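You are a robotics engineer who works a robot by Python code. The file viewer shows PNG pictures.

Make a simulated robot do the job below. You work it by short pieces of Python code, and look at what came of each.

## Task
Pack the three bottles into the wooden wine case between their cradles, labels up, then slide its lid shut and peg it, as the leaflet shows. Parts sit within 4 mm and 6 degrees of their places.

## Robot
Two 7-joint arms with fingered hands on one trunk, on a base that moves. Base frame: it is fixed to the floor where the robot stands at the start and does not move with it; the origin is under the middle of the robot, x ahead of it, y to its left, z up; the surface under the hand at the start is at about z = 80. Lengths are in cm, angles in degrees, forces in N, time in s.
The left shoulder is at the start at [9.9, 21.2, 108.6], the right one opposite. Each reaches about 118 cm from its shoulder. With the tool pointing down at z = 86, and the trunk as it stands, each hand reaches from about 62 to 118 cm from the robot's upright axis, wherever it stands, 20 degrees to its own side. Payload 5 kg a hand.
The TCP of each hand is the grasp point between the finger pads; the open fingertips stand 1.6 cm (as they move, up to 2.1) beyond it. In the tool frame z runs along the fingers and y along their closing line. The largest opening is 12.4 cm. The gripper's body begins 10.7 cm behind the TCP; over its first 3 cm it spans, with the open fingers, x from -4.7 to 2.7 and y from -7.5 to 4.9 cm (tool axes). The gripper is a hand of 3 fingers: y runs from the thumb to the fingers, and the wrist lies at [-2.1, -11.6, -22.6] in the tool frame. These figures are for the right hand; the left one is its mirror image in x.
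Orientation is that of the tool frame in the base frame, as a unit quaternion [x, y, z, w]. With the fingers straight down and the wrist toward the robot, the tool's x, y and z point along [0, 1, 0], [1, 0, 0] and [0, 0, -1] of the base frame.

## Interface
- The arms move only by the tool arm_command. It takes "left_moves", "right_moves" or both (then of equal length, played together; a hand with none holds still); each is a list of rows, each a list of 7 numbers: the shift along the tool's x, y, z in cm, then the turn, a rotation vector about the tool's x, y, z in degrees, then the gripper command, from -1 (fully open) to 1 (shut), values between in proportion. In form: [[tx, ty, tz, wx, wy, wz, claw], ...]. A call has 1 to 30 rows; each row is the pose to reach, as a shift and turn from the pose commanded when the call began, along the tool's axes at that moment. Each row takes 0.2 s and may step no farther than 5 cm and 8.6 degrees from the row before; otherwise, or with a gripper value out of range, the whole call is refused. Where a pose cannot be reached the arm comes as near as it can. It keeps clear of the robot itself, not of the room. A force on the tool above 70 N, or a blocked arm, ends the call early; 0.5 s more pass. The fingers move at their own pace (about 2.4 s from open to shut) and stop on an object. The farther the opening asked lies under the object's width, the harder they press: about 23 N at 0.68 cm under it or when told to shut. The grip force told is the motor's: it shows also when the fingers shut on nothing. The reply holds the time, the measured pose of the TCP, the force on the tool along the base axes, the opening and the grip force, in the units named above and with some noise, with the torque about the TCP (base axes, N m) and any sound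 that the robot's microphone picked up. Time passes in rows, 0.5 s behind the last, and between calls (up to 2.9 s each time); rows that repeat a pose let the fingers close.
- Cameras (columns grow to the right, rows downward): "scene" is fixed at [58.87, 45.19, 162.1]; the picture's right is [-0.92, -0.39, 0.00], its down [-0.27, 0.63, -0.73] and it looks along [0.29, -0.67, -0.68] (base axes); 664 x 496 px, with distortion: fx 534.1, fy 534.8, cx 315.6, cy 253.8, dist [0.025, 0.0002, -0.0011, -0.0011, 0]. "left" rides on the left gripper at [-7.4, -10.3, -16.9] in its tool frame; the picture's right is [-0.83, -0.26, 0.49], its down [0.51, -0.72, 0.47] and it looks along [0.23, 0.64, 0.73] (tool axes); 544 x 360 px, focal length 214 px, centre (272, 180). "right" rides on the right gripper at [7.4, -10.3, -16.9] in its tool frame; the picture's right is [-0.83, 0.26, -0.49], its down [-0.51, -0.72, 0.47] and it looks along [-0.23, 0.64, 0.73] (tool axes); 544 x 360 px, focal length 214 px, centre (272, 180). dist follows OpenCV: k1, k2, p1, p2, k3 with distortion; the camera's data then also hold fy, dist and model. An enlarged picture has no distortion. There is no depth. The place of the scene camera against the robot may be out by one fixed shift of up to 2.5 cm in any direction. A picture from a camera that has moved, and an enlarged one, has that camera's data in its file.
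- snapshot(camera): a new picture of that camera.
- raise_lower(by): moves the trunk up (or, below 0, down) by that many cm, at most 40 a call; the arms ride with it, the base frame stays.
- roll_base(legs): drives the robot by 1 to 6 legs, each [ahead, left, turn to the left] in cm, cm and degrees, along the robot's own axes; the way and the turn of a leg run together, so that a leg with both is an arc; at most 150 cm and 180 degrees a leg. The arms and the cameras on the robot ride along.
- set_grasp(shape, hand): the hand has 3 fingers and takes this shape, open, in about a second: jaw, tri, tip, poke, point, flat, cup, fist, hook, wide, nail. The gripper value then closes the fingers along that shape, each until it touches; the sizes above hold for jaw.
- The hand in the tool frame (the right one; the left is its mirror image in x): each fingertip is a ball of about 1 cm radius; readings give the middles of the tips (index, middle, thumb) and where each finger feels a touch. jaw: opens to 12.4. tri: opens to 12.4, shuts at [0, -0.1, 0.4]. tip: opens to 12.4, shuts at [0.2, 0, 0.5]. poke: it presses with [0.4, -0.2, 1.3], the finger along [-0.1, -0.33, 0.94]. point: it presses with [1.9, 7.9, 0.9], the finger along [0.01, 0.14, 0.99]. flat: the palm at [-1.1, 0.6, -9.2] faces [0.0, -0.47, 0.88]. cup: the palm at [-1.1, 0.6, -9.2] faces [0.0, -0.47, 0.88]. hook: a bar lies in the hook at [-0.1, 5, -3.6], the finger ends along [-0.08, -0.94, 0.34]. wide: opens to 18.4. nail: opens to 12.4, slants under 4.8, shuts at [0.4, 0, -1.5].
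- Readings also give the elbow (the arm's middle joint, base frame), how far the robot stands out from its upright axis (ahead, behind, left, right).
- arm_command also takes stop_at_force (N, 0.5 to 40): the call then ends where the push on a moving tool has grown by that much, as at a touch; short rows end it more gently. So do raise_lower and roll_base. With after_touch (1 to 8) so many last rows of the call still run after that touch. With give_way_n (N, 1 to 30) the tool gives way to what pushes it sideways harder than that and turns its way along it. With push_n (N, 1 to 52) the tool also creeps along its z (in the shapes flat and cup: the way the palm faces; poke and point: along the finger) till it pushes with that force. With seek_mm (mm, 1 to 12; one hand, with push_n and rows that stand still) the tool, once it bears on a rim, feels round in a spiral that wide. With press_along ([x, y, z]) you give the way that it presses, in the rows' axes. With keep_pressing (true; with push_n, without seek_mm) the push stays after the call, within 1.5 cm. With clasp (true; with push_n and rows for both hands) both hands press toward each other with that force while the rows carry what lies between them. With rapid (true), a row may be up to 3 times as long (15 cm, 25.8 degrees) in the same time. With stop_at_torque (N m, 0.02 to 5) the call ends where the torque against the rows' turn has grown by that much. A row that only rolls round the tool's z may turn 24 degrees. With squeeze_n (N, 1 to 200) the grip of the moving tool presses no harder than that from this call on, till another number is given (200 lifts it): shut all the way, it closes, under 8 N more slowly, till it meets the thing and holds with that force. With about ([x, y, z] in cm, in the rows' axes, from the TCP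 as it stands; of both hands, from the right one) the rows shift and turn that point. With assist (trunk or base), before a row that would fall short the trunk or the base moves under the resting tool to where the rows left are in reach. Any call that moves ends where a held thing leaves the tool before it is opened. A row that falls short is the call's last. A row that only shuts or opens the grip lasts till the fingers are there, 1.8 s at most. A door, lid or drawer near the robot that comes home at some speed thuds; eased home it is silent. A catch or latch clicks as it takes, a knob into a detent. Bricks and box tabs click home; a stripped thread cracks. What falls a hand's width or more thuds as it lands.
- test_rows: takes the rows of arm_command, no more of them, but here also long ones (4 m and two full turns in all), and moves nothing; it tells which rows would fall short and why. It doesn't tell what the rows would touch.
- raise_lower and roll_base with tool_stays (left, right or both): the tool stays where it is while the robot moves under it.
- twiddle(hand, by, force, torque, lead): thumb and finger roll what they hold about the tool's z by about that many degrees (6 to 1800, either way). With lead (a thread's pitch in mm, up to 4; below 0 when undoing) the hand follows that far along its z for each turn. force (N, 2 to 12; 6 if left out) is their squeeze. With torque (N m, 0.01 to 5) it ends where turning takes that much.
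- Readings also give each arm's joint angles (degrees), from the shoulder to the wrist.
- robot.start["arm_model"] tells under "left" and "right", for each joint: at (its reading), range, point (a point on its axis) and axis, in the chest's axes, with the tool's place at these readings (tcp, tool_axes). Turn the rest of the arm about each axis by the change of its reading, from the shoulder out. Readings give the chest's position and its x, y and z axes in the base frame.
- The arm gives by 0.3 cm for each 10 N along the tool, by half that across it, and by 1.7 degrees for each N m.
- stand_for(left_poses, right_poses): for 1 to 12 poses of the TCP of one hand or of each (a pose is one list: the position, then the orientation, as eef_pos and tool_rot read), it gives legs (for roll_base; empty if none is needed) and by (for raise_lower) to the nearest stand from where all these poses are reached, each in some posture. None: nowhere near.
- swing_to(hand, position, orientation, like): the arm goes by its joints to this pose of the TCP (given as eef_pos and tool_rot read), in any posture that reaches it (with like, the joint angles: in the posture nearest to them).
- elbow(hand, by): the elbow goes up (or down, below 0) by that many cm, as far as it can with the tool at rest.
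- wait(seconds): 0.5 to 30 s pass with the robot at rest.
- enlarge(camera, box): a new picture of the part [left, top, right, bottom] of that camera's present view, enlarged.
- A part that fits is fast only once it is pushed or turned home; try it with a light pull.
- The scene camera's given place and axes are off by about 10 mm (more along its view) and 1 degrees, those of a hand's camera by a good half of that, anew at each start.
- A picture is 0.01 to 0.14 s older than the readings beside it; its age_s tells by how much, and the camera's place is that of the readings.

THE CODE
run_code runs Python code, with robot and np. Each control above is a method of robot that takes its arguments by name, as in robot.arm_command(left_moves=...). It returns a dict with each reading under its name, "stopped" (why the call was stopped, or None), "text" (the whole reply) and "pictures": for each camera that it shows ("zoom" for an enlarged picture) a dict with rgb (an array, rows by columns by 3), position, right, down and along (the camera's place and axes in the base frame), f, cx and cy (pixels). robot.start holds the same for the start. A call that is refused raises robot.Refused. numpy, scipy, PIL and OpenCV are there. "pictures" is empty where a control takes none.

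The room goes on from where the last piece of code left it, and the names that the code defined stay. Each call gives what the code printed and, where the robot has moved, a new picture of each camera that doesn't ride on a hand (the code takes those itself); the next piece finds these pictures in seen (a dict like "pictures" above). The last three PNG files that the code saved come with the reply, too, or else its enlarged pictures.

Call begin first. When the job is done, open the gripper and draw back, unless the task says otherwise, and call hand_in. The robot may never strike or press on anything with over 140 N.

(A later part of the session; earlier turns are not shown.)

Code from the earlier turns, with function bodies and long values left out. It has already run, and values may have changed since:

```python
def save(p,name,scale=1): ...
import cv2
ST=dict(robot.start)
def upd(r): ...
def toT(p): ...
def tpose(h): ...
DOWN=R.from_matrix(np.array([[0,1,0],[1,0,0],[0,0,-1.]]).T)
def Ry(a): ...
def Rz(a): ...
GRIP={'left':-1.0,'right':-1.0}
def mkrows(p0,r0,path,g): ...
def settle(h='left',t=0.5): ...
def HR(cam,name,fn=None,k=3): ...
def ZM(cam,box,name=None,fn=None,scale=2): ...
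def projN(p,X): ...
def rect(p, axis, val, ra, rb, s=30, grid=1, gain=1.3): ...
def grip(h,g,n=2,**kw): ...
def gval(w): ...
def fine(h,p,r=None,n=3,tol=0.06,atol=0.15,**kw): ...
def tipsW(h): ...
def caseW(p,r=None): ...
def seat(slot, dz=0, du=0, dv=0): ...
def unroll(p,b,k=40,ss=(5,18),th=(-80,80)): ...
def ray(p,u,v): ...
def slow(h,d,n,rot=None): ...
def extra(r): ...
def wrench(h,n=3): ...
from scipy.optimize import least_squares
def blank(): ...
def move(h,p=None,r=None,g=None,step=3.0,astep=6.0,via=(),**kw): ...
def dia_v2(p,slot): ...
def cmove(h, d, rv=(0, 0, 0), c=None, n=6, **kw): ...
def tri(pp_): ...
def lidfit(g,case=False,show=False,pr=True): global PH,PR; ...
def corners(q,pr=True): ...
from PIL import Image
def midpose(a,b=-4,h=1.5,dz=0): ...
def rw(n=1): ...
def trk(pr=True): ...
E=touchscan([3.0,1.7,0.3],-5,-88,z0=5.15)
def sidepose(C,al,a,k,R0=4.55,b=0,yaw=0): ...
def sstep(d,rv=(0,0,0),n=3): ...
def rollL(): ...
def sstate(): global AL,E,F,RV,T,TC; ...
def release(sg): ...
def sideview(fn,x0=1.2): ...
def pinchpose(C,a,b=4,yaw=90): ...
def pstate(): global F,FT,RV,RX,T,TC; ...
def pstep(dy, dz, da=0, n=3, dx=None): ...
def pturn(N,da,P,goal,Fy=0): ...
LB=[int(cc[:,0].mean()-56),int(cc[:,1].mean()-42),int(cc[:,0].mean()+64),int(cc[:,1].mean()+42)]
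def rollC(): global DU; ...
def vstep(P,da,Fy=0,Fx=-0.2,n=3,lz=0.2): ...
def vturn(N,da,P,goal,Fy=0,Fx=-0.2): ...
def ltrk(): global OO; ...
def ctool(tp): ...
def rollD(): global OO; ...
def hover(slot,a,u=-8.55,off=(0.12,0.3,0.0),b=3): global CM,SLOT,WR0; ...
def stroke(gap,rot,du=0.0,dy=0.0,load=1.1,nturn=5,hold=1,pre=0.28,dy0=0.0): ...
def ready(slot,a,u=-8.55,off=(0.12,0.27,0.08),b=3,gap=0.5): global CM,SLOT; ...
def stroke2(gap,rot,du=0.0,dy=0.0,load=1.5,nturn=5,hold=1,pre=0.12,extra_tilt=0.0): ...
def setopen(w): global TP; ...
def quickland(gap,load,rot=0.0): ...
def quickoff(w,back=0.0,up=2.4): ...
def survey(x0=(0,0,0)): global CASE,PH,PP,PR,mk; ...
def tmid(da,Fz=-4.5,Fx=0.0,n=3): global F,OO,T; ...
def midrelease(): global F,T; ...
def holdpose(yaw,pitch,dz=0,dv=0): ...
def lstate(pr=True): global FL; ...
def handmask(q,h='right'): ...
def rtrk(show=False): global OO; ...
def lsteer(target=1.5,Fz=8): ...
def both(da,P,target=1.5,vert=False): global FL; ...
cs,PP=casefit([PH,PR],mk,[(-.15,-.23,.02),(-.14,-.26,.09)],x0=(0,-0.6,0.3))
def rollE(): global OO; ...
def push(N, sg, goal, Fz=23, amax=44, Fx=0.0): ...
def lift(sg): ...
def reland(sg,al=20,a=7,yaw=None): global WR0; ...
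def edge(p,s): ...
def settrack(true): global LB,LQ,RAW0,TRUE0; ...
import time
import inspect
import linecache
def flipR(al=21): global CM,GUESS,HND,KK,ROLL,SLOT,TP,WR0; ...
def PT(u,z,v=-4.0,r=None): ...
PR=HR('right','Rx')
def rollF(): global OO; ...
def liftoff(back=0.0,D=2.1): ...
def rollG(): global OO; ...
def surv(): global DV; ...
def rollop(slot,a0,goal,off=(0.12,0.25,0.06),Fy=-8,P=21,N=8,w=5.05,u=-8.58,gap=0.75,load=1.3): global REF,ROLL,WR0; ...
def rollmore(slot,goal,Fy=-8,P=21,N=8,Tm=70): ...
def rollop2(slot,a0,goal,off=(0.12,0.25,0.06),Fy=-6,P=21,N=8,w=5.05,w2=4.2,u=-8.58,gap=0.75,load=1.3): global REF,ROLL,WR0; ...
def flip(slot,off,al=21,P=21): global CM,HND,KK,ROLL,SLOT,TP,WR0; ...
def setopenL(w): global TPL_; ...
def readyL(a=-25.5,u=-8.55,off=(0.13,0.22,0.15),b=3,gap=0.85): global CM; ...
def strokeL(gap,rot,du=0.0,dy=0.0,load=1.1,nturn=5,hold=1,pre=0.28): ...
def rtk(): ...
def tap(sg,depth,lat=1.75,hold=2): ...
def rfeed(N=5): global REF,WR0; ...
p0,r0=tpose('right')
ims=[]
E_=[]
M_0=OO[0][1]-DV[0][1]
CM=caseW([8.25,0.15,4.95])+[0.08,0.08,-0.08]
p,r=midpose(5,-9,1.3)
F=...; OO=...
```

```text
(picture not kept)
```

```python
p0,r0=tpose('right'); move('right',p0+[-0.3,-0.1,2.5],r0,step=0.8,stop_at_force=3); move('right',p0+[-1,0,10],r0,step=2,stop_at_force=2); OO=trk()
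upd(robot.set_grasp(shape='jaw',hand='right')); GRIP['right']=-1; grip('right',-1,4,squeeze_n=200)
GUESS={s:OO[s][1] for s in OO}
flip(1,[0.12,0.14,0.02])
move('right',[81,-14,105],Rz(-90)*DOWN,via=[([80,-8,104],Rz(90)*DOWN),([80,-16,104],Rz(45)*DOWN),([80,-16,104],Rz(0)*DOWN),([80,-16,104],Rz(-45)*DOWN)],astep=8,stop_at_force=5)
SLOT=-1; ROLL=rollE; TP=np.array(ST['right_fingertips'],float)
CM=caseW([1.8,-7.97,4.95])+[0.2,0.03,0.12]
p,r=sidepose(CM,22,7,2,R0=4.55,yaw=-90)
move('right',p+[0,0,10],r,step=2,astep=6,stop_at_force=4); move('right',p+[0,0,1.4],r,step=1,stop_at_force=2); fine('right',p+[0,0,0.7],r,n=2); WR0=wrench('right',2); sstate()
d=np.array([0,1.75,4.22-0.62])-E; d[0]=0; sstep(d,(-1.1,0,0),n=3)
if RV<0: push(12,-1,0,Fx=-0.3,amax=42,Fz=23)
d=F[2]*0.06; cmove('right',[0,F[1]*0.06+0.2,d+1.4],(d*1.7,0,0),c=tipsW('right')[2],n=3); upd(robot.wait(seconds=0.5)); ROLL(); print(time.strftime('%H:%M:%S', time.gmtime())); blank()
```

```text
L 4.0 u0.44 |M -4.1 u0.22 |R -10.1 u0.43
right opening 11.93 grip 0.2 tips [[0.82, 7.1, 0.35], [-1.65, 7.15, 0.56], [0.0, -7.26, 0.27]] 
[L u0.15 6.0 | M u-0.07 -2.1 | R u0.14 -8.1] 
[array([ 1.1, 20.7,  7.4]), array([ 3.6, 20.7,  7.2]), array([1.9, 6.5, 9.2])]
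[L u0.16 6.0 | M u-0.07 -2.1 | R u0.14 -8.1] 11242 [-0.   0.2 -0.2] T -2 E [-1.46  4.89] al -17 rx -6.8 op 14.38  ROLL 6.03
[L u0.15 2.4 | M u-0.06 -2.3 | R u0.13 -8.5] 11243 [ 0.1 -0.3  2.5] T -9 E [-1.79  3.88] al -25 rx -6.0 op 14.52  c(al -24 r 3.34 d[0.5 0.8]) ROLL 2.38
[L u0.15 2.6 | M u-0.07 -2.2 | R u0.13 -8.5] 11246 [ 0.3 -1.2  5.5] T -7 E [-1.78  4.  ] al -24 rx -6.1 op 14.45  c(al -24 r 3.56 d[0.4 0.7]) ROLL 2.63
[L u0.18 -7.5 | M u-0.06 -2.7 | R u0.14 -9.0] 11247 [-0.1 -0.6  5.2] T -14 E [-1.76  3.54] al -26 rx -5.5 op 14.48  c(al -26 r 3.40 d[0.3 0.5]) ROLL -7.51
[L u0.18 -7.7 | M u-0.06 -2.6 | R u0.14 -9.1] 
[L u0.18 -7.7 | M u-0.06 -2.6 | R u0.14 -9.1] 
[L u0.18 -7.7 | M u-0.06 -2.7 | R u0.15 -9.1] 11282 [-0.3  0.  -0.5] T -2 E [1.47 4.88] al 17 rx 7.0 op 14.36  ROLL -9.13
[L u0.18 -7.9 | M u-0.06 -2.8 | R u0.13 -6.8] 11284 [ 0.4 -1.2  6.4] T 7 E [2.03 4.14] al 26 rx 7.0 op 14.50  c(al 27 r 3.83 d[0.4 0.7]) ROLL -6.76
[L u0.18 -8.1 | M u-0.06 -2.8 | R u0.13 -4.2] 11285 [-0.1  0.5  7.7] T 16 E [2.17 3.91] al 29 rx 6.6 op 14.50  c(al 31 r 3.92 d[0.2 0.5]) ROLL -4.20
[L u0.17 -8.6 | M u-0.06 -2.8 | R u0.10 8.8] 11287 [ 0.3  0.8 12.1] T 13 E [1.95 3.49] al 29 rx 6.2 op 14.50  c(al 27 r 3.47 d[0.4 0.4]) ROLL 8.82
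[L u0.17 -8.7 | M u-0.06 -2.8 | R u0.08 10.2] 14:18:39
at 11289 s; pictures: scene, z.png
```

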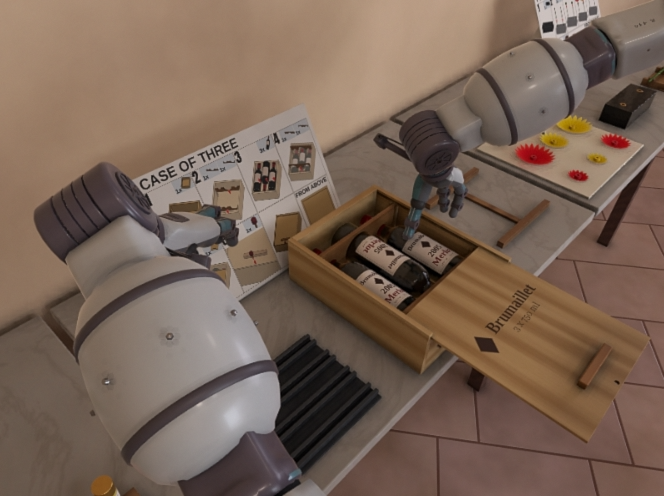

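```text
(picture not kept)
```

```python
p0,r0=tpose('right'); move('right',p0+[0,-0.3,10],r0,step=2,stop_at_force=4)
move('right',[86,-18,101],Rz(90)*DOWN,via=[([80,-16,104],Rz(-45)*DOWN),([80,-16,104],Rz(0)*DOWN),([80,-16,104],Rz(45)*DOWN)],astep=8,stop_at_force=5)
upd(robot.set_grasp(shape='tip',hand='right')); GRIP['right']=-1; grip('right',gval(5.1),5)
move('left',[86,10,101],Rz(-90)*DOWN,via=[([85,22,104],Rz(-80)*DOWN)],stop_at_force=5); settle()
surv(); settrack(DV); ROLL=rollG
move('right',[74,-14,99],Rz(90)*DOWN,step=2,stop_at_force=4)
for k in range(4):
    ok=rfeed(5); print(k,OO[-1].round(2),OO[0].round(2),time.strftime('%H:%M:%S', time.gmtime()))
    if ok or OO[-1][0]-OO[0][0]+DV[0][0]>0.3: break
blank()
```

```text
right opening 5.15 grip 0.1 tips [[0.02, 3.42, 0.55], [-1.36, -0.37, -5.69], [0.02, -3.63, 0.22]] 
[-0.03 -0.05  0.07 -0.02 -0.01 -0.1  -0.06 -0.02  0.1  -0.05  0.08  0.04 -0.03 -0.04 -0.04] [375, 399] med 0.14
[79.66 -3.72 79.9 ] [0.   0.   0.24]
  dia 1 [[0.2, -8.23, 2.27], [0.17, -9.98, 2.26]]
  slot  1 du 0.23 | dv body -0.19 neck -0.18 | dz body -0.04 neck -0.03 | roll -6.1 [79, 78] med 0.28
  dia 0 [[-0.05, -1.64, 2.25], [-0.08, -3.01, 2.27]]
  slot  0 du -0.08 | dv body 0.23 neck 0.36 | dz body 0.04 neck 0.02 | roll -6.2 [62, 77] med 0.26
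  dia -1 [[0.14, 10.57, 2.2], [0.11, 8.66, 2.32]]
  slot -1 du 0.17 | dv body 0.08 neck 0.03 | dz body -0.12 neck -0.02 | roll 7.7 [77, 54] med 0.37
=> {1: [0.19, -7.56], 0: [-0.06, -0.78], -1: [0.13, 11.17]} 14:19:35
{1: (np.float64(0.3273406374501686), np.float64(-4.8848323125097135)), 0: (np.float64(0.06645560614687618), np.float64(1.8366164871069246)), -1: (np.float64(0.2774281609195093), np.float64(13.534250023478329))}
right opening 5.82 grip 0.1 tips [[0.04, 3.92, 0.47], [-1.36, -0.37, -5.69], [-0.06, -4.12, 0.24]] 
right opening 4.94 grip 0.0 tips [[0.06, 3.49, 0.5], [-1.36, -0.37, -5.69], [-0.02, -3.56, 0.31]] 
[sh 0.0|L -7.6 M -0.8 R 11.2] 
[sh 0.1|L -9.3 M 1.0 R 4.9] 11340 Ft [-2.4 -1.6 16.8] T -40 rx -22.1 op 7.45 g5  i(81 r3.50 -0.7,0.5) t(-37 r3.80 0.5,0.5) ROLL 4.90
None
[sh 2.8|L -9.1 M 0.8 R 8.6] 
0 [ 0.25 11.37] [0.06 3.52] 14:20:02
at 11343 s; pictures: scene, z.png
```

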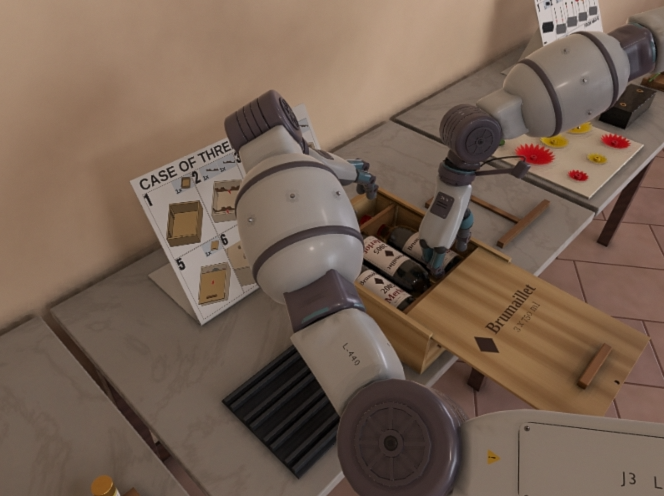

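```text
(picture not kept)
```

```python
src=inspect.getsource(rfeed).replace("if s!=-1}","if s==1}")
linecache.cache['rf2']=(len(src),None,src.splitlines(True),'rf2'); exec(compile(src,'rf2','exec'))
for k in range(3):
    ok=rfeed(5); print(k,'R-L',(OO[-1]-OO[1]).round(2),'M-L',(OO[0]-OO[1]).round(2),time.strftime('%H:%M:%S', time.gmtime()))
    if OO[-1][1]-OO[1][1]<15.3 or OO[-1][0]-OO[1][0]>0.12: break
blank()
```

```text
right opening 5.92 grip 0.0 tips [[-0.04, 3.96, 0.47], [-1.21, -0.36, -5.72], [-0.02, -4.11, 0.29]] 
right opening 5.13 grip 0.1 tips [[-0.02, 3.55, 0.49], [-1.29, -0.6, -5.71], [0.0, -3.59, 0.27]] 
[sh 0.0|L -6.3 M 3.7 R 11.5] 
[sh -2.9|L -6.3 M 3.8 R 7.0] 11354 Ft [-2.3 -4.  19.5] T -42 rx -22.6 op 7.17 g4  i(80 r3.57 -0.6,0.6) t(-33 r3.64 0.6,0.6) ROLL 7.02
[sh -2.0|L -6.3 M 4.2 R 7.7] 11355 Ft [-3.6 -4.1 20.3] T -38 rx -21.8 op 7.12 g5  i(78 r3.51 -0.6,0.5) t(-35 r3.64 0.5,0.7) ROLL 7.66
[sh -2.1|L -6.3 M 4.4 R 7.4] 11357 Ft [-4.4 -3.1 20.1] T -45 rx -20.1 op 7.12 g4  i(75 r3.52 -0.6,0.5) t(-35 r3.70 0.6,0.7) ROLL 7.41
[sh -2.2|L -6.3 M 4.5 R 7.4] 11358 Ft [-3.8 -3.1 20.6] T -54 rx -19.1 op 6.93 g5  i(74 r3.54 -0.5,0.6) t(-36 r3.71 0.5,0.6) ROLL 7.39
[sh -2.1|L -6.3 M 4.6 R 7.1] 11360 Ft [-2.5 -1.4 19.1] T -49 rx -17.9 op 6.97 g2  i(72 r3.46 -0.6,0.4) t(-37 r3.75 0.5,0.6) ROLL 7.14
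[sh -2.1|L -6.3 M 4.8 R 6.8] 11362 Ft [-2.7 -1.2 19.5] T -49 rx -16.9 op 7.04 g4  i(70 r3.49 -0.6,0.4) t(-38 r3.73 0.6,0.6) ROLL 6.84
None
[sh -1.8|L -6.3 M 4.1 R 10.0] 
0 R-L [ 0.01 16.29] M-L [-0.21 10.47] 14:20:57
right opening 5.86 grip 0.0 tips [[-0.05, 3.96, 0.54], [-1.29, -0.46, -5.7], [-0.01, -4.18, 0.39]] 
right opening 5.11 grip 0.0 tips [[0.15, 3.35, 0.57], [-1.29, -0.46, -5.7], [0.08, -3.57, 0.22]] 
[sh 0.0|L -7.4 M 3.6 R 9.8] 
[sh -0.4|L -7.4 M 4.0 R 1.1] 11376 Ft [-0.6 -5.1 13.3] T -12 rx -21.7 op 7.31 g5  i(85 r3.60 -0.6,0.3) t(-39 r3.62 0.3,0.4) ROLL 1.12
None
[sh -1.5|L -7.4 M 3.8 R 4.0] 
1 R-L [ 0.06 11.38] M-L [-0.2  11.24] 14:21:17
at 11380 s; pictures: scene, z.png
```

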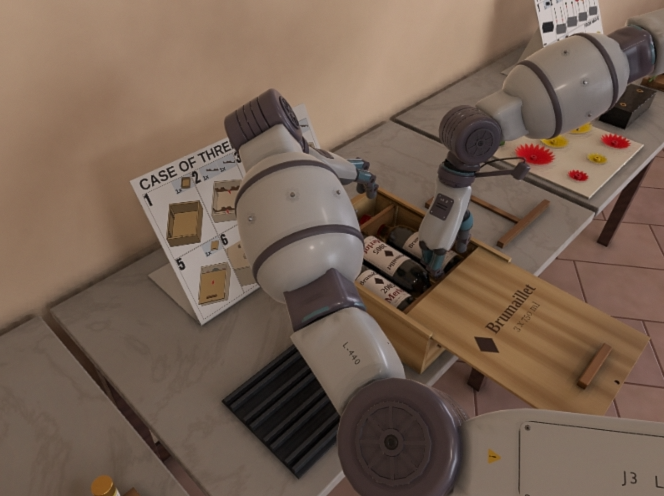

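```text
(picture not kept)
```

```python
p0,r0=tpose('right'); move('right',p0+[0.2,0.3,6.5],r0,step=1.5,stop_at_force=3)
setopen(5.0); ready(1,25.5,u=-8.55,off=(0.12,0.22,0.08),gap=1.3); print((tipsW('right')-CM).round(2)[[0,2]])
stroke(1.3,-10.1,du=-0.1,dy=0.2,load=1.52,nturn=6)
p0,r0=tpose('right'); move('right',p0+[0.2,-0.3,7],r0,step=1.5,stop_at_force=3)
move('right',[86,-18,101],Rz(90)*DOWN,stop_at_force=4); settle(); surv(); a=rect(PR,'z',79.9+10.33,(-19,12),(58,98),s=20,gain=1.3); a.save('a.png'); blank()
```

```text
right opening 5.82 grip 0.1 tips [[-0.03, 3.89, 0.35], [-1.32, -0.4, -5.7], [0.04, -4.0, 0.32]] 
right opening 4.87 grip 0.0 tips [[0.18, 3.5, 0.53], [-1.32, -0.4, -5.7], [-0.01, -3.6, 0.37]] 
[[-0.06  2.23  5.28]
 [ 0.12 -4.24  2.35]]
None None 4.82
[L u0.22 -2.8 | M u-0.04 7.8] 
[-0.05  0.04 -0.04  0.04  0.02 -0.04 -0.04  0.03  0.04 -0.01  0.07  0.01  0.02 -0.01  0.03] [394, 395] med 0.14
[79.61 -3.68 79.9 ] [0.  0.  0.2]
  dia 1 [[0.23, -6.36, 2.3], [0.2, -7.72, 2.26]]
  slot  1 du 0.27 | dv body -0.03 neck -0.18 | dz body -0.09 neck 0.05 | roll -4.9 [56, 74] med 0.27
  dia 0 [[-0.01, 3.44, 2.24], [-0.04, 2.04, 2.33]]
  slot  0 du -0.05 | dv body -0.29 neck -0.24 | dz body 0.00 neck 0.04 | roll 6.7 [65, 76] med 0.24
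  dia -1 [[0.25, 3.21, 2.14], [0.22, 1.97, 2.37]]
  slot -1 du 0.27 | dv body 0.26 neck 0.12 | dz body -0.07 neck -0.05 | roll -1.3 [75, 55] med 0.33
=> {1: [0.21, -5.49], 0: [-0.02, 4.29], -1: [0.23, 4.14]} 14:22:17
at 11417 s; pictures: scene, a.png, z.png
```

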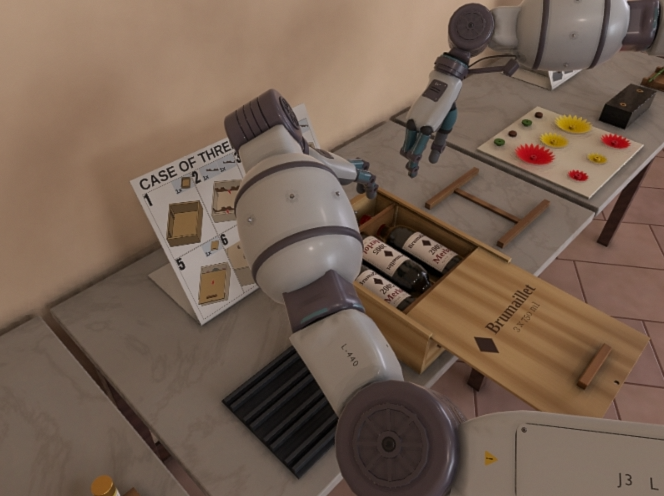

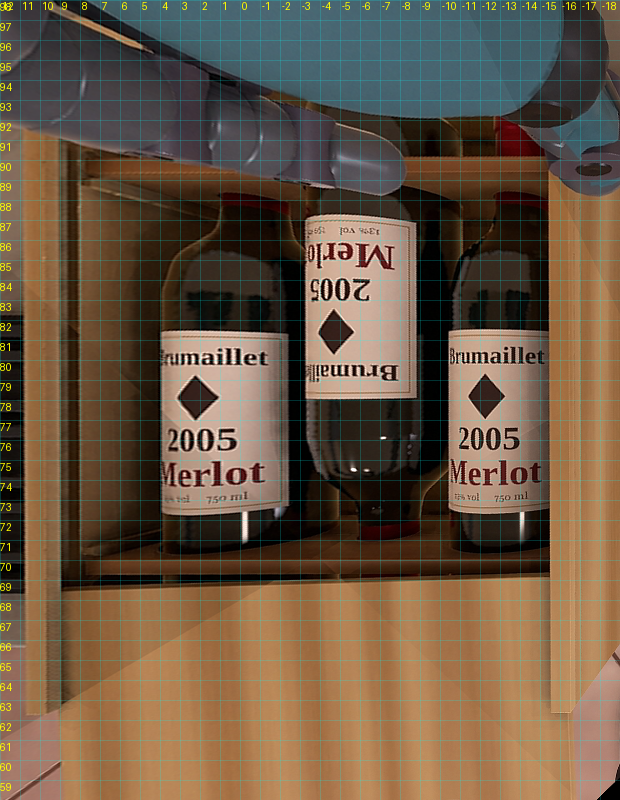

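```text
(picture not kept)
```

```python
settrack(DV); move('right',[74,-6,99],Rz(90)*DOWN,step=2.5,stop_at_force=4)
setopen(5.0); ready(1,25.5,u=-8.35,off=(0.12,0.25,0.08),gap=1.3); print((tipsW('right')-CM).round(2)[[0,2]])
stroke(1.3,-5.8,du=-0.4,dy=0.16,load=1.5,nturn=4)
p0,r0=tpose('right'); move('right',p0+[0.2,-0.3,7],r0,step=1.5,stop_at_force=3)
move('right',[86,-18,101],Rz(90)*DOWN,stop_at_force=4); settle(); surv(); blank()
```

```text
{1: (np.float64(0.40545050055614595), np.float64(-3.6668421613607505)), 0: (np.float64(0.17418440212829367), np.float64(5.753467631408)), -1: (np.float64(0.439096675415545), np.float64(5.461464029273183))}
right opening 5.73 grip 0.1 tips [[-0.03, 3.94, 0.47], [-1.32, -0.4, -5.7], [-0.04, -3.98, 0.34]] 
right opening 4.93 grip 0.1 tips [[0.02, 3.33, 0.52], [-1.32, -0.4, -5.7], [-0.02, -3.55, 0.35]] 
[[ 0.06  1.77  5.49]
 [ 0.14 -4.51  2.67]]
None None 4.8
[L u0.18 -3.4 | M u-0.03 4.9 | R u0.24 4.9] 
[ 0.03 -0.03 -0.02  0.01 -0.01 -0.04 -0.02  0.02  0.05 -0.02  0.06  0.05  0.03 -0.06  0.04] [398, 400] med 0.14
[79.64 -3.71 79.9 ] [0.   0.   0.18]
  dia 1 [[0.2, -4.29, 2.3], [0.17, -5.62, 2.29]]
  slot  1 du 0.24 | dv body -0.02 neck -0.17 | dz body -0.08 neck 0.03 | roll -3.0 [57, 76] med 0.25
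  dia 0 [[-0.01, 3.66, 2.25], [-0.05, 2.39, 2.32]]
  slot  0 du -0.06 | dv body -0.28 neck -0.21 | dz body 0.01 neck 0.03 | roll 6.7 [66, 76] med 0.25
  dia -1 [[0.26, 3.55, 2.15], [0.21, 2.24, 2.36]]
  slot -1 du 0.26 | dv body 0.29 neck 0.11 | dz body -0.07 neck -0.07 | roll -1.2 [75, 56] med 0.32
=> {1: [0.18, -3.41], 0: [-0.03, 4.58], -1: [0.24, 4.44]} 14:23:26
at 11456 s; pictures: scene, z.png
```

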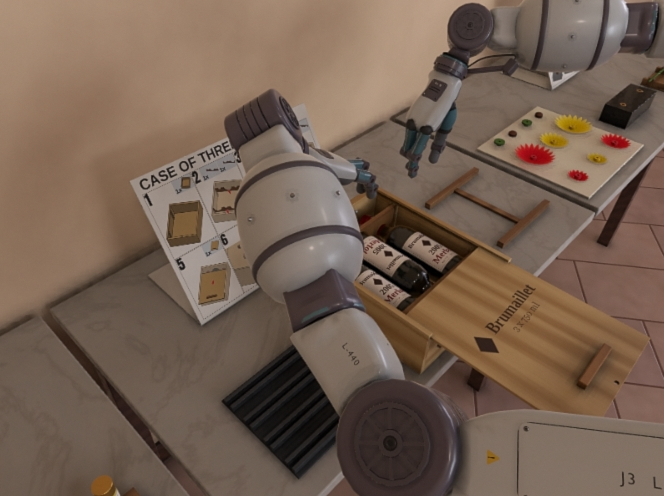

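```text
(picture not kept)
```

```python
move('right',[74,-6,99],Rz(90)*DOWN,step=2.5,stop_at_force=4)
setopen(5.0); ready(1,25.5,u=-8.4,off=(0.12,0.27,0.06),gap=1.25); print((tipsW('right')-CM).round(2)[[0,2]])
stroke(1.25,-4.8,du=-0.3,dy=0.15,load=1.5,nturn=4)
p0,r0=tpose('right'); move('right',p0+[0.2,-0.3,7],r0,step=1.5,stop_at_force=3)
move('right',[86,-18,101],Rz(90)*DOWN,stop_at_force=4); settle(); surv(); settrack(DV)
move('right',[44,-5,99],Rz(90)*DOWN,via=[([65,-12,102],Rz(90)*DOWN)],step=3,stop_at_force=4)
q=lidfit((np.array([37.0,-4.2,89.8]),Rz(1.0)*Ry(-1.0)),show=True); corners(q); blank()
```

```text
right opening 5.68 grip 0.1 tips [[0.09, 3.91, 0.53], [-1.32, -0.4, -5.7], [0.0, -4.01, 0.41]] 
right opening 4.93 grip 0.1 tips [[0.04, 3.51, 0.48], [-1.32, -0.4, -5.7], [-0.02, -3.66, 0.41]] 
[[-0.1   2.01  5.23]
 [ 0.01 -4.5   2.22]]
None None 4.68
[L u0.10 0.1 | M u-0.06 5.7 | R u0.20 5.9] 
[ 0.03  0.09  0.01  0.02  0.07 -0.08 -0.04  0.01  0.04 -0.08  0.13  0.01  0.08  0.04  0.  ] [396, 398] med 0.14
[79.67 -3.62 79.9 ] [0.   0.   0.19]
  dia 1 [[0.15, -1.42, 2.31], [0.13, -2.73, 2.29]]
  slot  1 du 0.19 | dv body -0.08 neck -0.19 | dz body -0.07 neck 0.02 | roll 0.5 [56, 76] med 0.25
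  dia 0 [[-0.01, 3.89, 2.26], [-0.04, 2.57, 2.33]]
  slot  0 du -0.05 | dv body -0.28 neck -0.24 | dz body 0.00 neck 0.03 | roll 7.1 [67, 76] med 0.20
  dia -1 [[0.25, 3.99, 2.14], [0.22, 2.72, 2.37]]
  slot -1 du 0.27 | dv body 0.26 neck 0.14 | dz body -0.08 neck -0.03 | roll -0.6 [75, 56] med 0.32
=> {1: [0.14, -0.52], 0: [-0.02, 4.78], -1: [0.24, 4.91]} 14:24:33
{1: (np.float64(0.28662948857450843), np.float64(0.40206175381926357)), 0: (np.float64(0.12523031825799258), np.float64(5.716074555069152)), -1: (np.float64(0.392576878444995), np.float64(5.735821897425463))}
  lid [36.83 -4.23 89.9 ] rv [-0.06 -0.54  1.34] score 287
  front top corners (u past face, v, z): L [ 6.23 12.94 10.28] R [  6.75 -12.57  10.31] roll/pitch/yaw [-0.06 -0.54  1.15]
at 11514 s; pictures: scene, a.png, b.png, z.png
```

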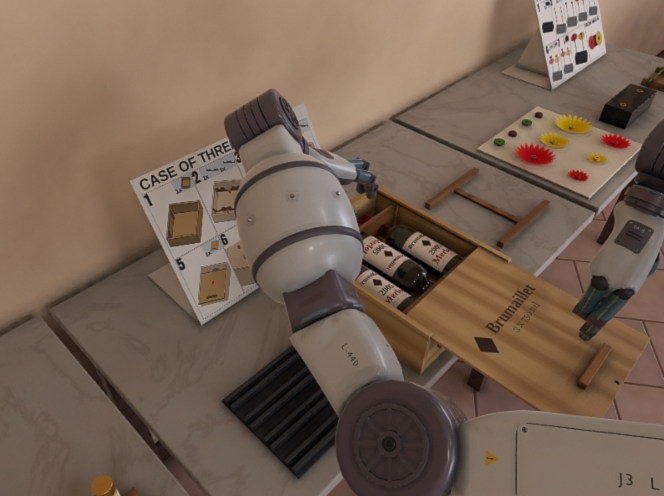

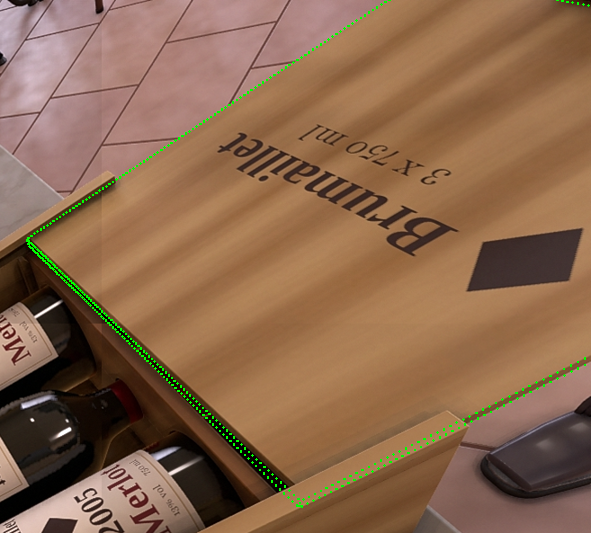

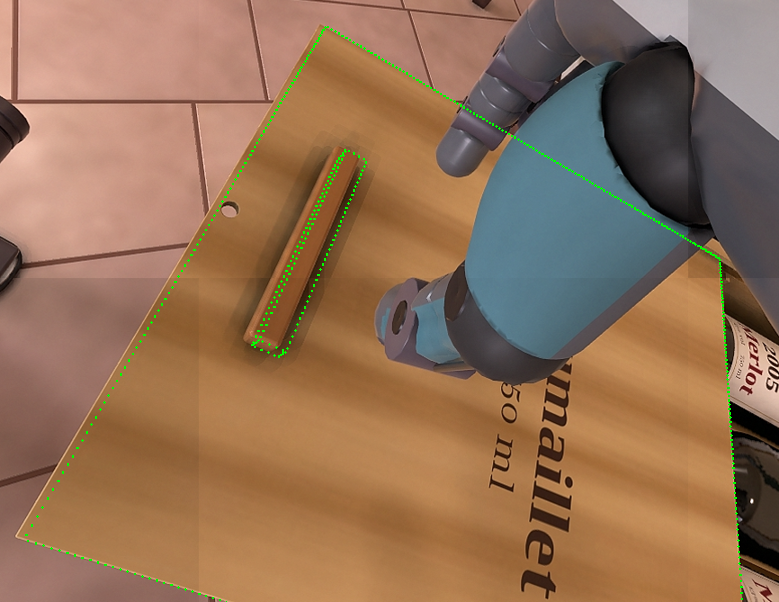

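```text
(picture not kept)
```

```python
TP=np.array(ST['right_fingertips'],float)
move('right',*PT(35.0,96,-3.8),step=2,stop_at_force=3); move('right',*PT(34.85,89.4,-3.8),step=1,stop_at_force=2); WR0=wrench('right',1); t0=tipsW('right')[2]; print(t0.round(2),ST['right_touch'])
p0,r0=tpose('right'); K=[]
for d in (0.5,1.1,1.9,2.9,4.1,5.5,7,8.5,10,11.5,13,14.5,15.8,16.8,17.4,17.4,16.9):
    K.append((p0+[d,(-3.5-t0[1])*min(1,d/14),(90.0-t0[2])*min(1,d/12)],r0))
r=upd(robot.arm_command(right_moves=mkrows(p0,r0,K,GRIP['right']))); extra(r); print(r['stopped'],(toT(ST['right_force'])-WR0[0]).round(1),ST['right_touch'],tipsW('right')[2].round(2))
q_=ZM('left',[0,0,544,360]); save(q_,'a.png',1.6); print([dia_v2(ZM('left',LB),0)]); blank()
```

```text
>> right hand out of reach, approached as far as the arm can: row 7 (row 7: joint 4 at its end (1 is at the shoulder); short by 0.8 cm and 1.0 degrees)
  off by [ 1.28 -0.61  0.14] 1.7
[34.91 -3.66 89.41] None
None [-0.4 -0.   0.1] None [51.68 -3.64 90.18]
[None]
at 11526 s; pictures: scene, a.png, z.png
```

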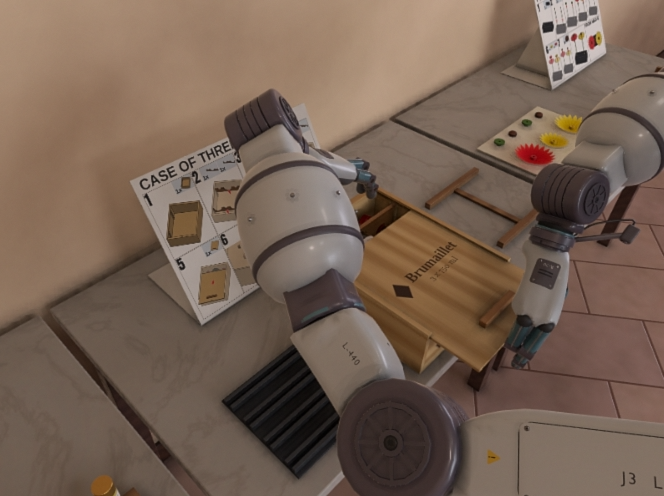

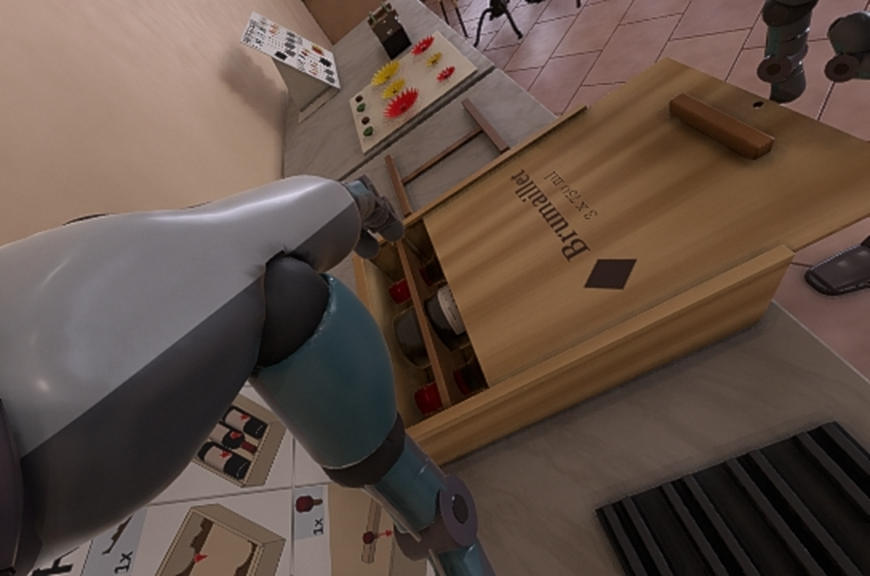

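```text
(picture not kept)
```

```python
p0,r0=tpose('right'); t0=tipsW('right')[2]; D=62.3-t0[0]; n=22
K=[(p0+[D*(i+1)/n,(-3.5-t0[1])*(i+1)/n,(90.1-t0[2])*(i+1)/n],r0) for i in range(n)]; pe=K[-1][0]; K+=[(pe+[-0.6,0,0],r0),(pe+[-1.4,0,0],r0)]
r=upd(robot.arm_command(right_moves=mkrows(p0,r0,K,GRIP['right']),stop_at_force=8,after_touch=2)); extra(r); print(r['text'][:700]); print(tipsW('right')[2].round(2))
p0,r0=tpose('right'); move('right',p0+[-1,0,7],r0,step=2,stop_at_force=4); move('right',[71,-4.5,98],Rz(90)*DOWN,stop_at_force=4); settle()
PR=HR('right','Rx'); a=rect(PR,'z',90.23,(-19,11),(57,75),s=32,gain=1.25); a.save('a.png'); q_=ZM('left',[0,0,544,360]); save(q_,'b.png',1.6); blank()
```

```text
time_s: 11531.4
left_eef_pos: [83.5, -22.42, 101.31]
left_tool_rot: [0.982, -0.186, 0.0, -0.001]
left_force: [0.3, 0.7, 0.0]
left_ft_torque: [-0.02, -0.01, -0.03]
left_opening: 18.34
left_grip_force: 0.1
left_shape: wide
left_fingertips: [[-0.85, 10.16, -1.93], [1.6, 10.21, -1.81], [-0.02, -10.31, -2.01]]
left_joint angles: [87.6, 28.3, -46.4, 69.4, 89.0, -89.4, -57.8]
left_elbow: [59.04, 17.63, 112.07]
right_eef_pos: [55.94, -22.17, 90.37]
right_tool_rot: [0.059, 0.998, 0.002, 0.0]
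right_force: [-0.3, -0.6, -0.4]
right_ft_torque: [0.02, 0.0, -0.01]
right_opening: 4.89
right_grip_force: 0.0
right_shape: tip
right_fingertips: [[0.12, 3.46, 0.58], [-1.32, -0.4, -5.7], [0.0, -3.66, 0.29]]
right
[61.11 -3.56 90.07]
at 11542 s; pictures: scene, a.png, b.png, z.png
```

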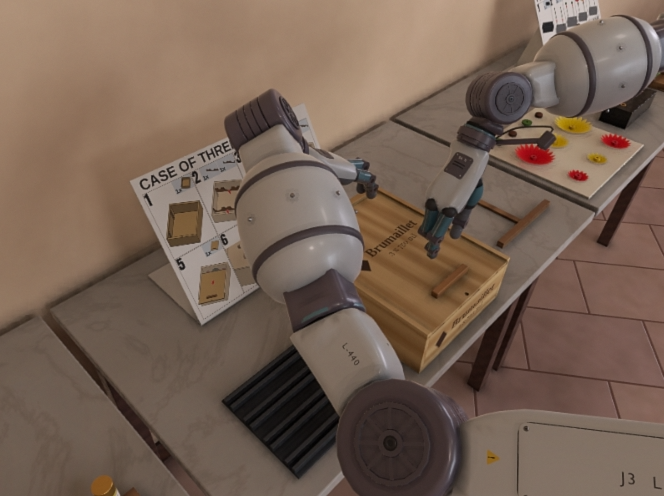

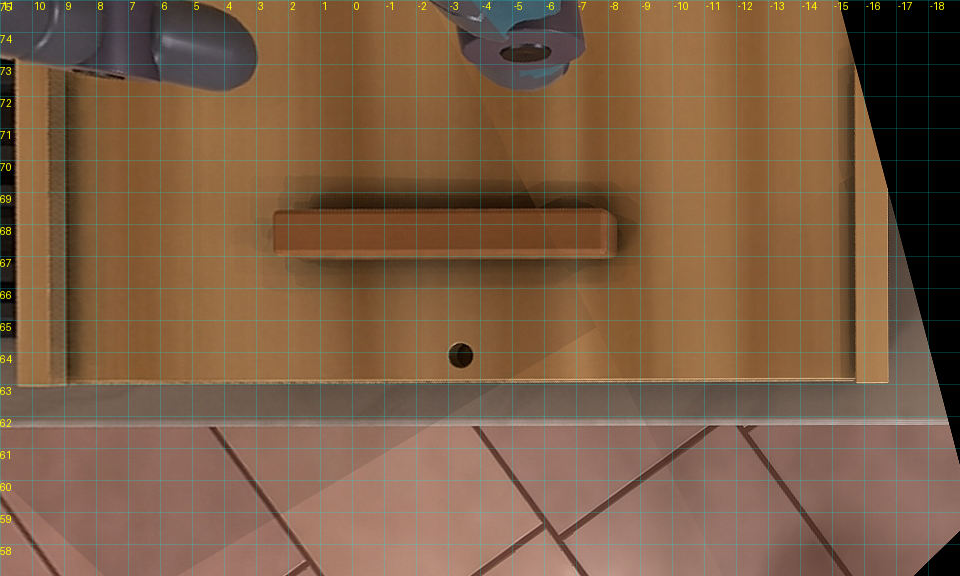

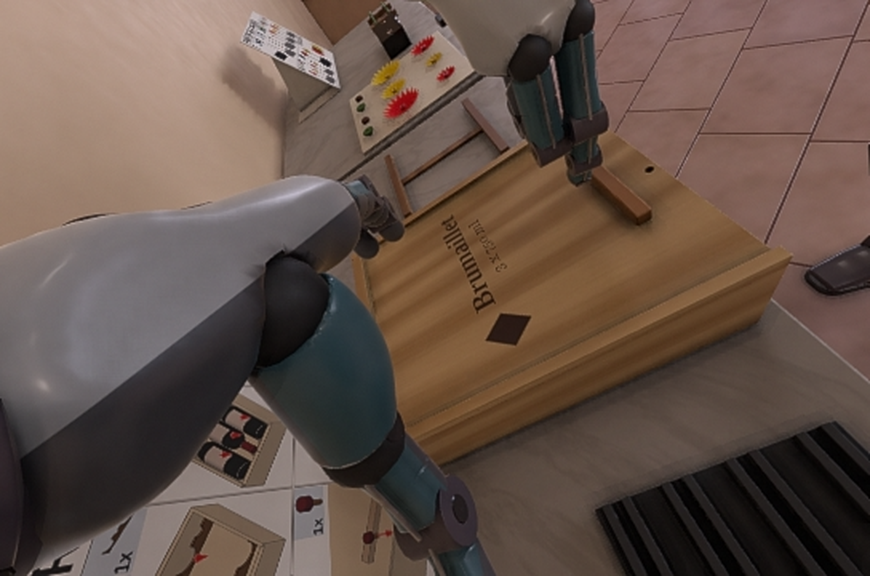

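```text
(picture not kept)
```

```python
def zat(cam,X,w=26):
    q0=ZM(cam,[0,0,544,360]); c=projN(q0,np.array([X]))[0]; x=int(np.clip(c[0]-w*1.5,0,544-3*w)); y=int(np.clip(c[1]-w,0,360-2*w)); return ZM(cam,[x,y,x+3*w,y+2*w])
settle(); ZH0=zat('right',[63.9,-3.37,90.23],15)
move('right',[76,-24,96],Rz(90)*DOWN,via=[([74,-20,99],Rz(90)*DOWN)],stop_at_force=4); settle(); Z1=zat('right',[68.7,-23.46,82.5])
move('right',[68.7,-23.5,92],Rz(90)*DOWN,stop_at_force=4); settle(); Z2=zat('right',[68.7,-23.46,82.5])
Image.fromarray(np.vstack([np.hstack([Z1['rgb'],Z2['rgb']]),np.hstack([ZH0['rgb'],ZM('right',[0,0,544,360])['rgb']])])).save('a.png'); print(Z1['rgb'].shape,projN(Z1,np.array([[68.7,-23.46,83.3]])),projN(Z2,np.array([[68.7,-23.46,83.3]]))); blank()
```

```text
(360, 544, 3) [[282.03 170.22]] [[295.16 174.47]]
at 11557 s; pictures: scene, a.png, z.png
```

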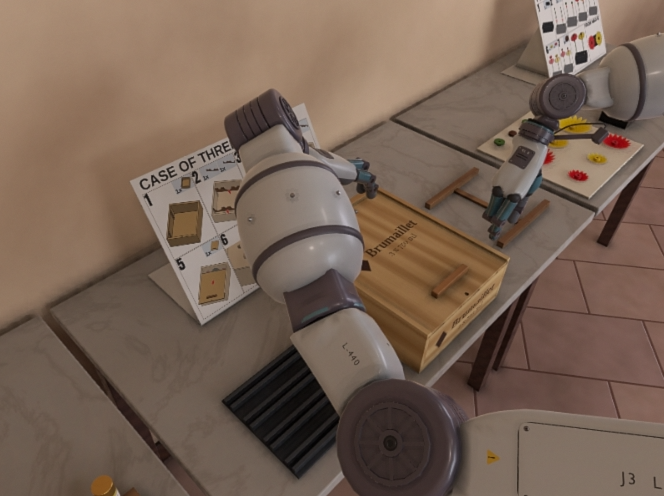

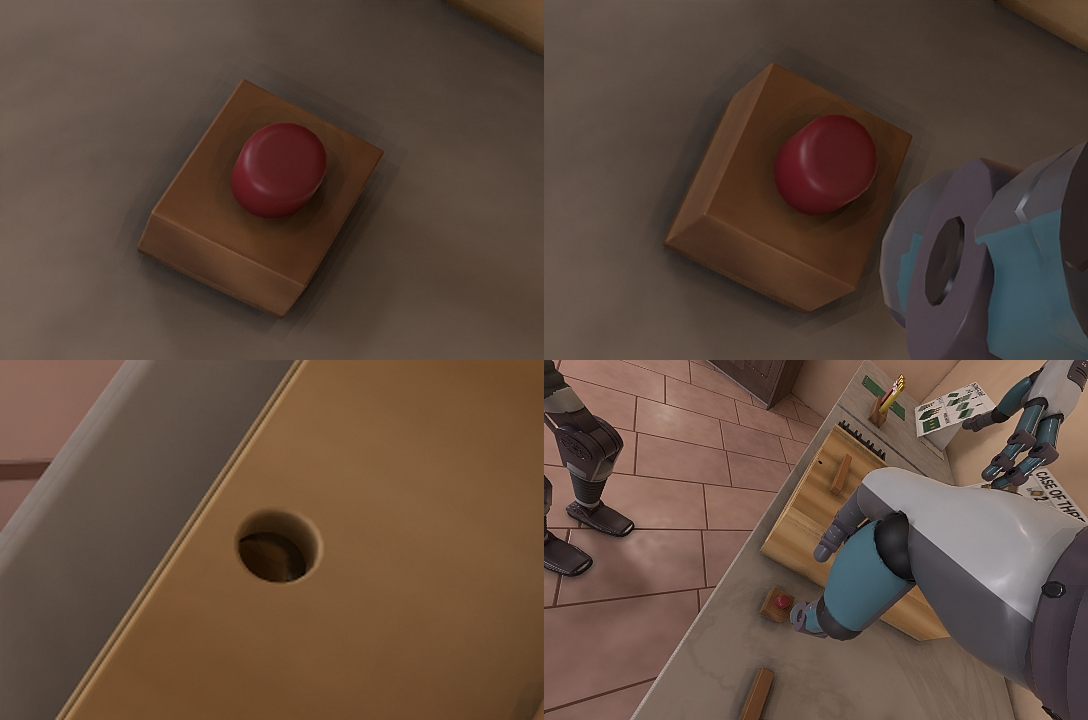

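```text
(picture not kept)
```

```python
C_=[tri([(Z1,*a),(Z2,*b)]) for a,b in (((244,79),(228,63)),((383,152),(368,134)),((303,286),(311,288)),((153,211),(161,215)),((138,250),(121,245)),((283,316),(267,313)))]
for c in C_: print(c[0].round(2),c[1])
def redmask(p):
    a=p['rgb'].astype(float); m=((a[...,0]>1.9*a[...,1])&(a[...,2]>0.85*a[...,1])&(a[...,0]>35)).astype('uint8'); m=cv2.morphologyEx(m,cv2.MORPH_CLOSE,np.ones((7,7)))
    cs,_=cv2.findContours(m,cv2.RETR_EXTERNAL,cv2.CHAIN_APPROX_NONE); return cv2.convexHull(max(cs,key=cv2.contourArea))[:,0].astype(float)
AN=np.radians(np.arange(0,360,15)); DIRS=np.c_[np.cos(AN),np.sin(AN)]; A2=np.radians(np.arange(0,360,6))
def cyl(x,y,z0,z1,r): return np.array([[x+rr*np.cos(a),y+rr*np.sin(a),z] for z,rr in((z0,r-.15),(z0+.15,r),(z1-.15,r),(z1,r-.15)) for a in A2])
Hs=[redmask(Z1),redmask(Z2)]
f=lambda x:np.concatenate([(projN(p,cyl(*x))@DIRS.T).max(0)-(h@DIRS.T).max(0)-0.5 for p,h in zip((Z1,Z2),Hs)])
s_=least_squares(f,[68.7,-23.4,82,83.3,0.85]); PG=s_.x; print(PG.round(2),np.abs(s_.fun).mean().round(2))
print(projN(ZH0,np.array([[63.9,-3.37,90.23]])))
def onz(p,u,v,z):
    o,d=ray(p,u,v); return o+d*(z-o[2])/d[2]
print(onz(ZH0,279,185,90.23).round(2))
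```

```text
[ 67.03 -21.45  81.66] [array([ 0.9, -1.9]), array([-0.8,  2. ])]
[ 70.24 -21.47  81.74] [array([ 1.5, -3.5]), array([-1.3,  3.8])]
[ 70.21 -24.73  81.83] [array([ 1.4, -2.9]), array([-1.2,  3.2])]
[ 67.03 -24.72  81.83] [array([ 0.8, -1.5]), array([-0.7,  1.7])]
[ 67.05 -24.74  79.33] [array([ 1.3, -2.3]), array([-1.1,  2.5])]
[ 70.25 -24.75  79.56] [array([ 1. , -2.1]), array([-0.9,  2.3])]
[ 68.59 -23.12  81.72  83.12   0.79] 1.86
[[280.98 183.97]]
[63.89 -3.39 90.23]
at 11557 s; pictures: none, as the robot has not moved
```

```python
setopen(2.7); mid=(TP[0]+TP[2])/2; rP=Rz(90)*DOWN
def PM(X): return np.array(X,float)-rP.apply(mid),rP
move('right',*PM([68.6,-23.2,87.5]),step=1,stop_at_force=2); fine('right',*PM([68.6,-23.2,85.3])); settle(); WR0=wrench('right',2)
Z3=zat('right',[68.6,-23.2,83.5],40); Hs3=redmask(Z3)
f=lambda x:np.concatenate([(projN(p,cyl(*x))@DIRS.T).max(0)-(h@DIRS.T).max(0)-0.5 for p,h in zip((Z1,Z2),Hs)])
im=Image.fromarray(Z3['rgb']); from PIL import ImageDraw; dr=ImageDraw.Draw(im)
for u,v in projN(Z3,cyl(*PG)): dr.point((u,v),fill=(0,255,0))
for u,v in projN(Z3,tipsW('right')[[0,2]]): dr.ellipse((u-3,v-3,u+3,v+3),outline=(255,255,0))
im.resize((1088,720)).save('a.png'); print(tipsW('right').round(2),ST['right_touch'],mid.round(2)); blank()
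```

```text
right opening 3.38 grip 0.1 tips [[0.16, 2.82, 0.4], [-1.32, -0.4, -5.7], [0.04, -2.86, 0.39]] 
right opening 2.76 grip 0.0 tips [[0.22, 2.33, 0.5], [-1.29, -0.43, -5.66], [0.1, -2.44, 0.32]] 
[[ 68.44 -20.92  85.15]
 [ 69.95 -23.69  91.31]
 [ 68.56 -25.69  85.33]] None [ 0.16 -0.05  0.41]
at 11568 s; pictures: scene, a.png, z.png
```

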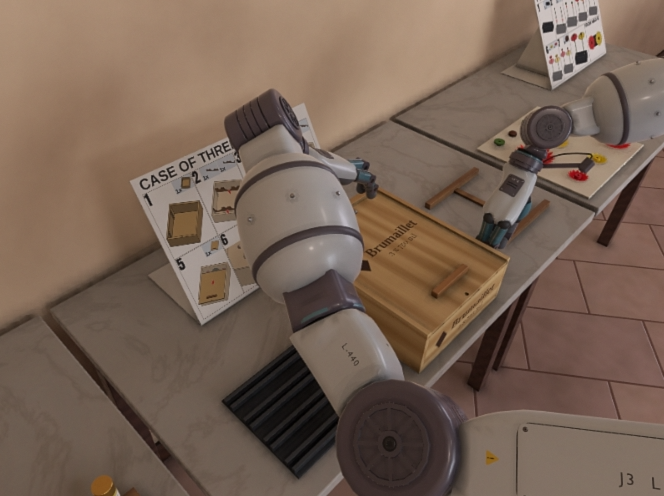

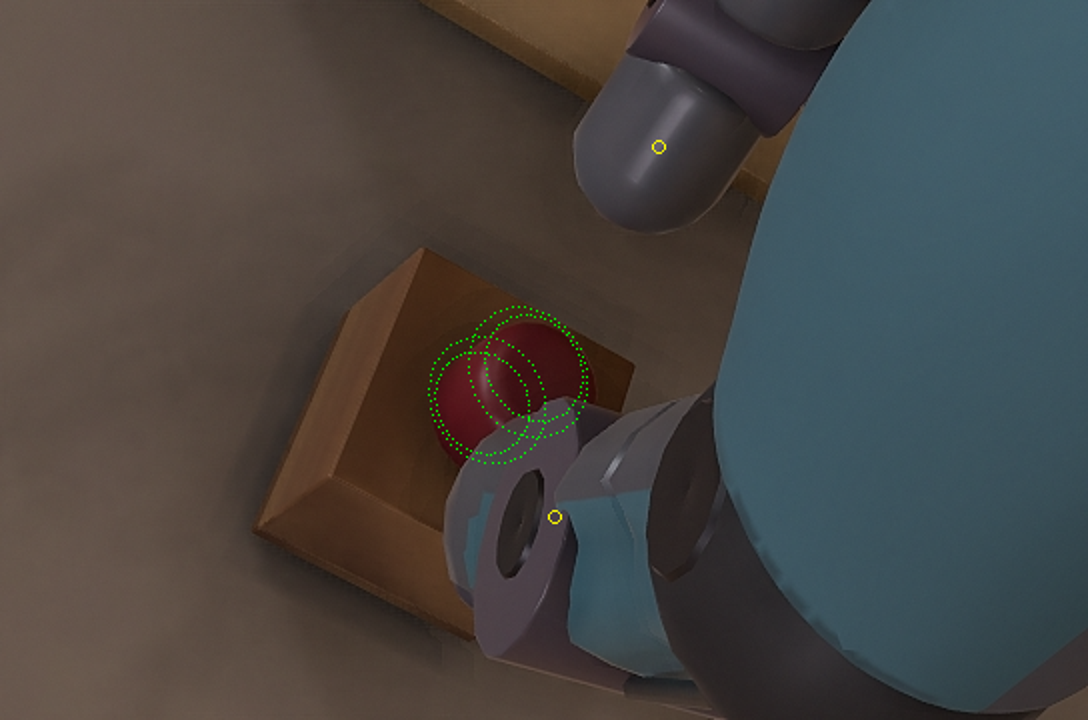

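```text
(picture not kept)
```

```python
for a,b,c in (((244,79),(228,63),(423,248)),((383,152),(368,134),(634,365)),((153,211),(161,215),(329,476)),((138,250),(121,245),(253,527))):
    print(tri([(Z1,*a),(Z2,*b),(Z3,c[0]/2,c[1]/2)])[0].round(2),tri([(Z2,*b),(Z3,c[0]/2,c[1]/2)])[0].round(2))
grip('right',gval(2.15),3); upd(robot.wait(seconds=0.5)); TP=np.array(ST['right_fingertips'],float); mid=(TP[0]+TP[2])/2
fine('right',*PM([68.78,-23.2,84.6]),n=3); print(tipsW('right')[[0,2]].round(2),ST['right_touch']); WR0=wrench('right',2)
for i in range(12):
    slow('right',[0,0,-0.18],2); F=toT(ST['right_force'])-WR0[0]; z=tipsW('right')[[0,2],2].mean()
    if F[2]>1.8 or ST['right_touch'] or z<82.85: break
p,r=tpose('right'); print(F.round(1),tipsW('right')[[0,2]].round(2),[None if t is None else (p+r.apply(t)).round(2) for t in (ST['right_touch'] or [])],ST['right_touch'])
Z4=zat('right',[68.7,-23.2,83],40); save(Z4,'a.png',1.6); blank()
```

```text
[ 67.07 -21.52  81.72] [ 67.29 -21.04  80.78]
[ 70.26 -21.56  81.81] [ 70.59 -21.08  80.92]
[ 67.06 -24.78  81.82] [ 67.37 -24.28  80.49]
[ 67.07 -24.77  79.29] [ 67.4  -24.21  77.7 ]
right opening 2.32 grip 0.0 tips [[0.22, 2.01, 0.55], [-1.26, -0.39, -5.79], [0.01, -2.07, 0.45]] 
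[[ 68.7  -21.16  84.53]
 [ 68.91 -25.24  84.63]] None
[ 0.5 -0.1  0.4] [[ 68.61 -21.13  83.37]
 [ 68.82 -25.21  83.47]] [None, None, array([ 68.84, -25.03,  82.62])] [None, None, [-0.01, -1.89, 1.3]]
at 11579 s; pictures: scene, a.png, z.png
```

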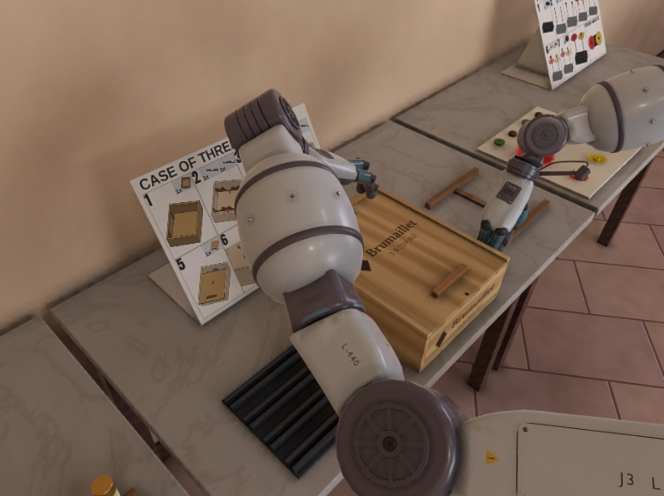

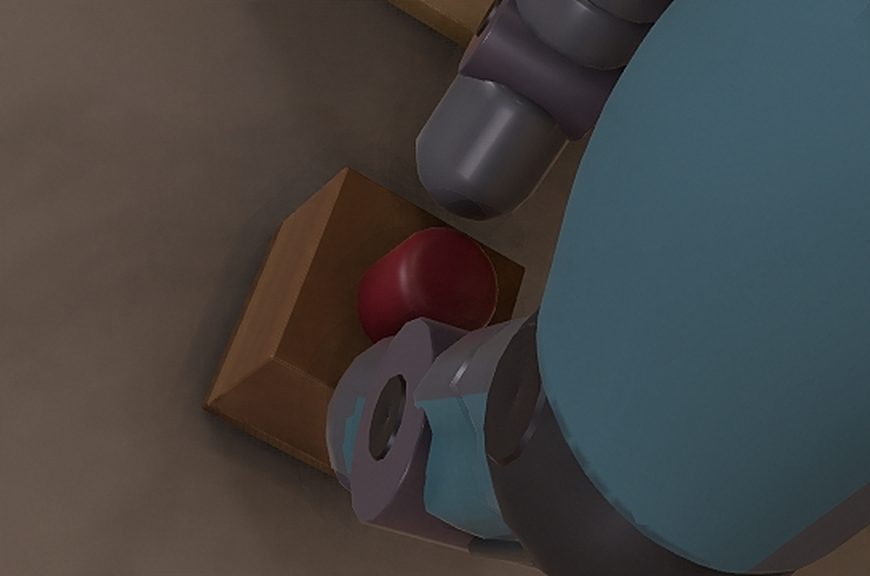

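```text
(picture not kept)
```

```python
H4=redmask(Z4); okd=[i for i,a in enumerate(np.degrees(AN)) if a>=165 or a<=0]
for z0 in (82.4,82.6):
    f=lambda x:((projN(Z4,cyl(x[0],x[1],z0,z0+x[2],x[3]))@DIRS.T).max(0)-(H4@DIRS.T).max(0)-0.5)[okd]
    s_=least_squares(f,[68.6,-23.4,1.4,0.8]); print(z0,s_.x.round(2),np.abs(s_.fun).mean().round(2))
print(projN(Z4,tipsW('right')[[0,2]])*1.6, [onz(Z4,u/1.6,v/1.6,82.55).round(2) for u,v in ((347,168),(525,268),(274,356))], onz(Z4,480/1.6,155/1.6,tipsW('right')[0][2]).round(2))
```

```text
82.4 [ 68.45 -23.44   1.58   0.71] 0.3
82.6 [ 68.38 -23.56   1.56   0.7 ] 0.3
[[483.94 157.59]
 [417.97 414.45]] [array([ 66.97, -21.92,  82.55]), array([ 70.09, -21.89,  82.55]), array([ 67.  , -24.99,  82.55])] [ 68.54 -21.12  83.37]
at 11579 s; pictures: none, as the robot has not moved
```

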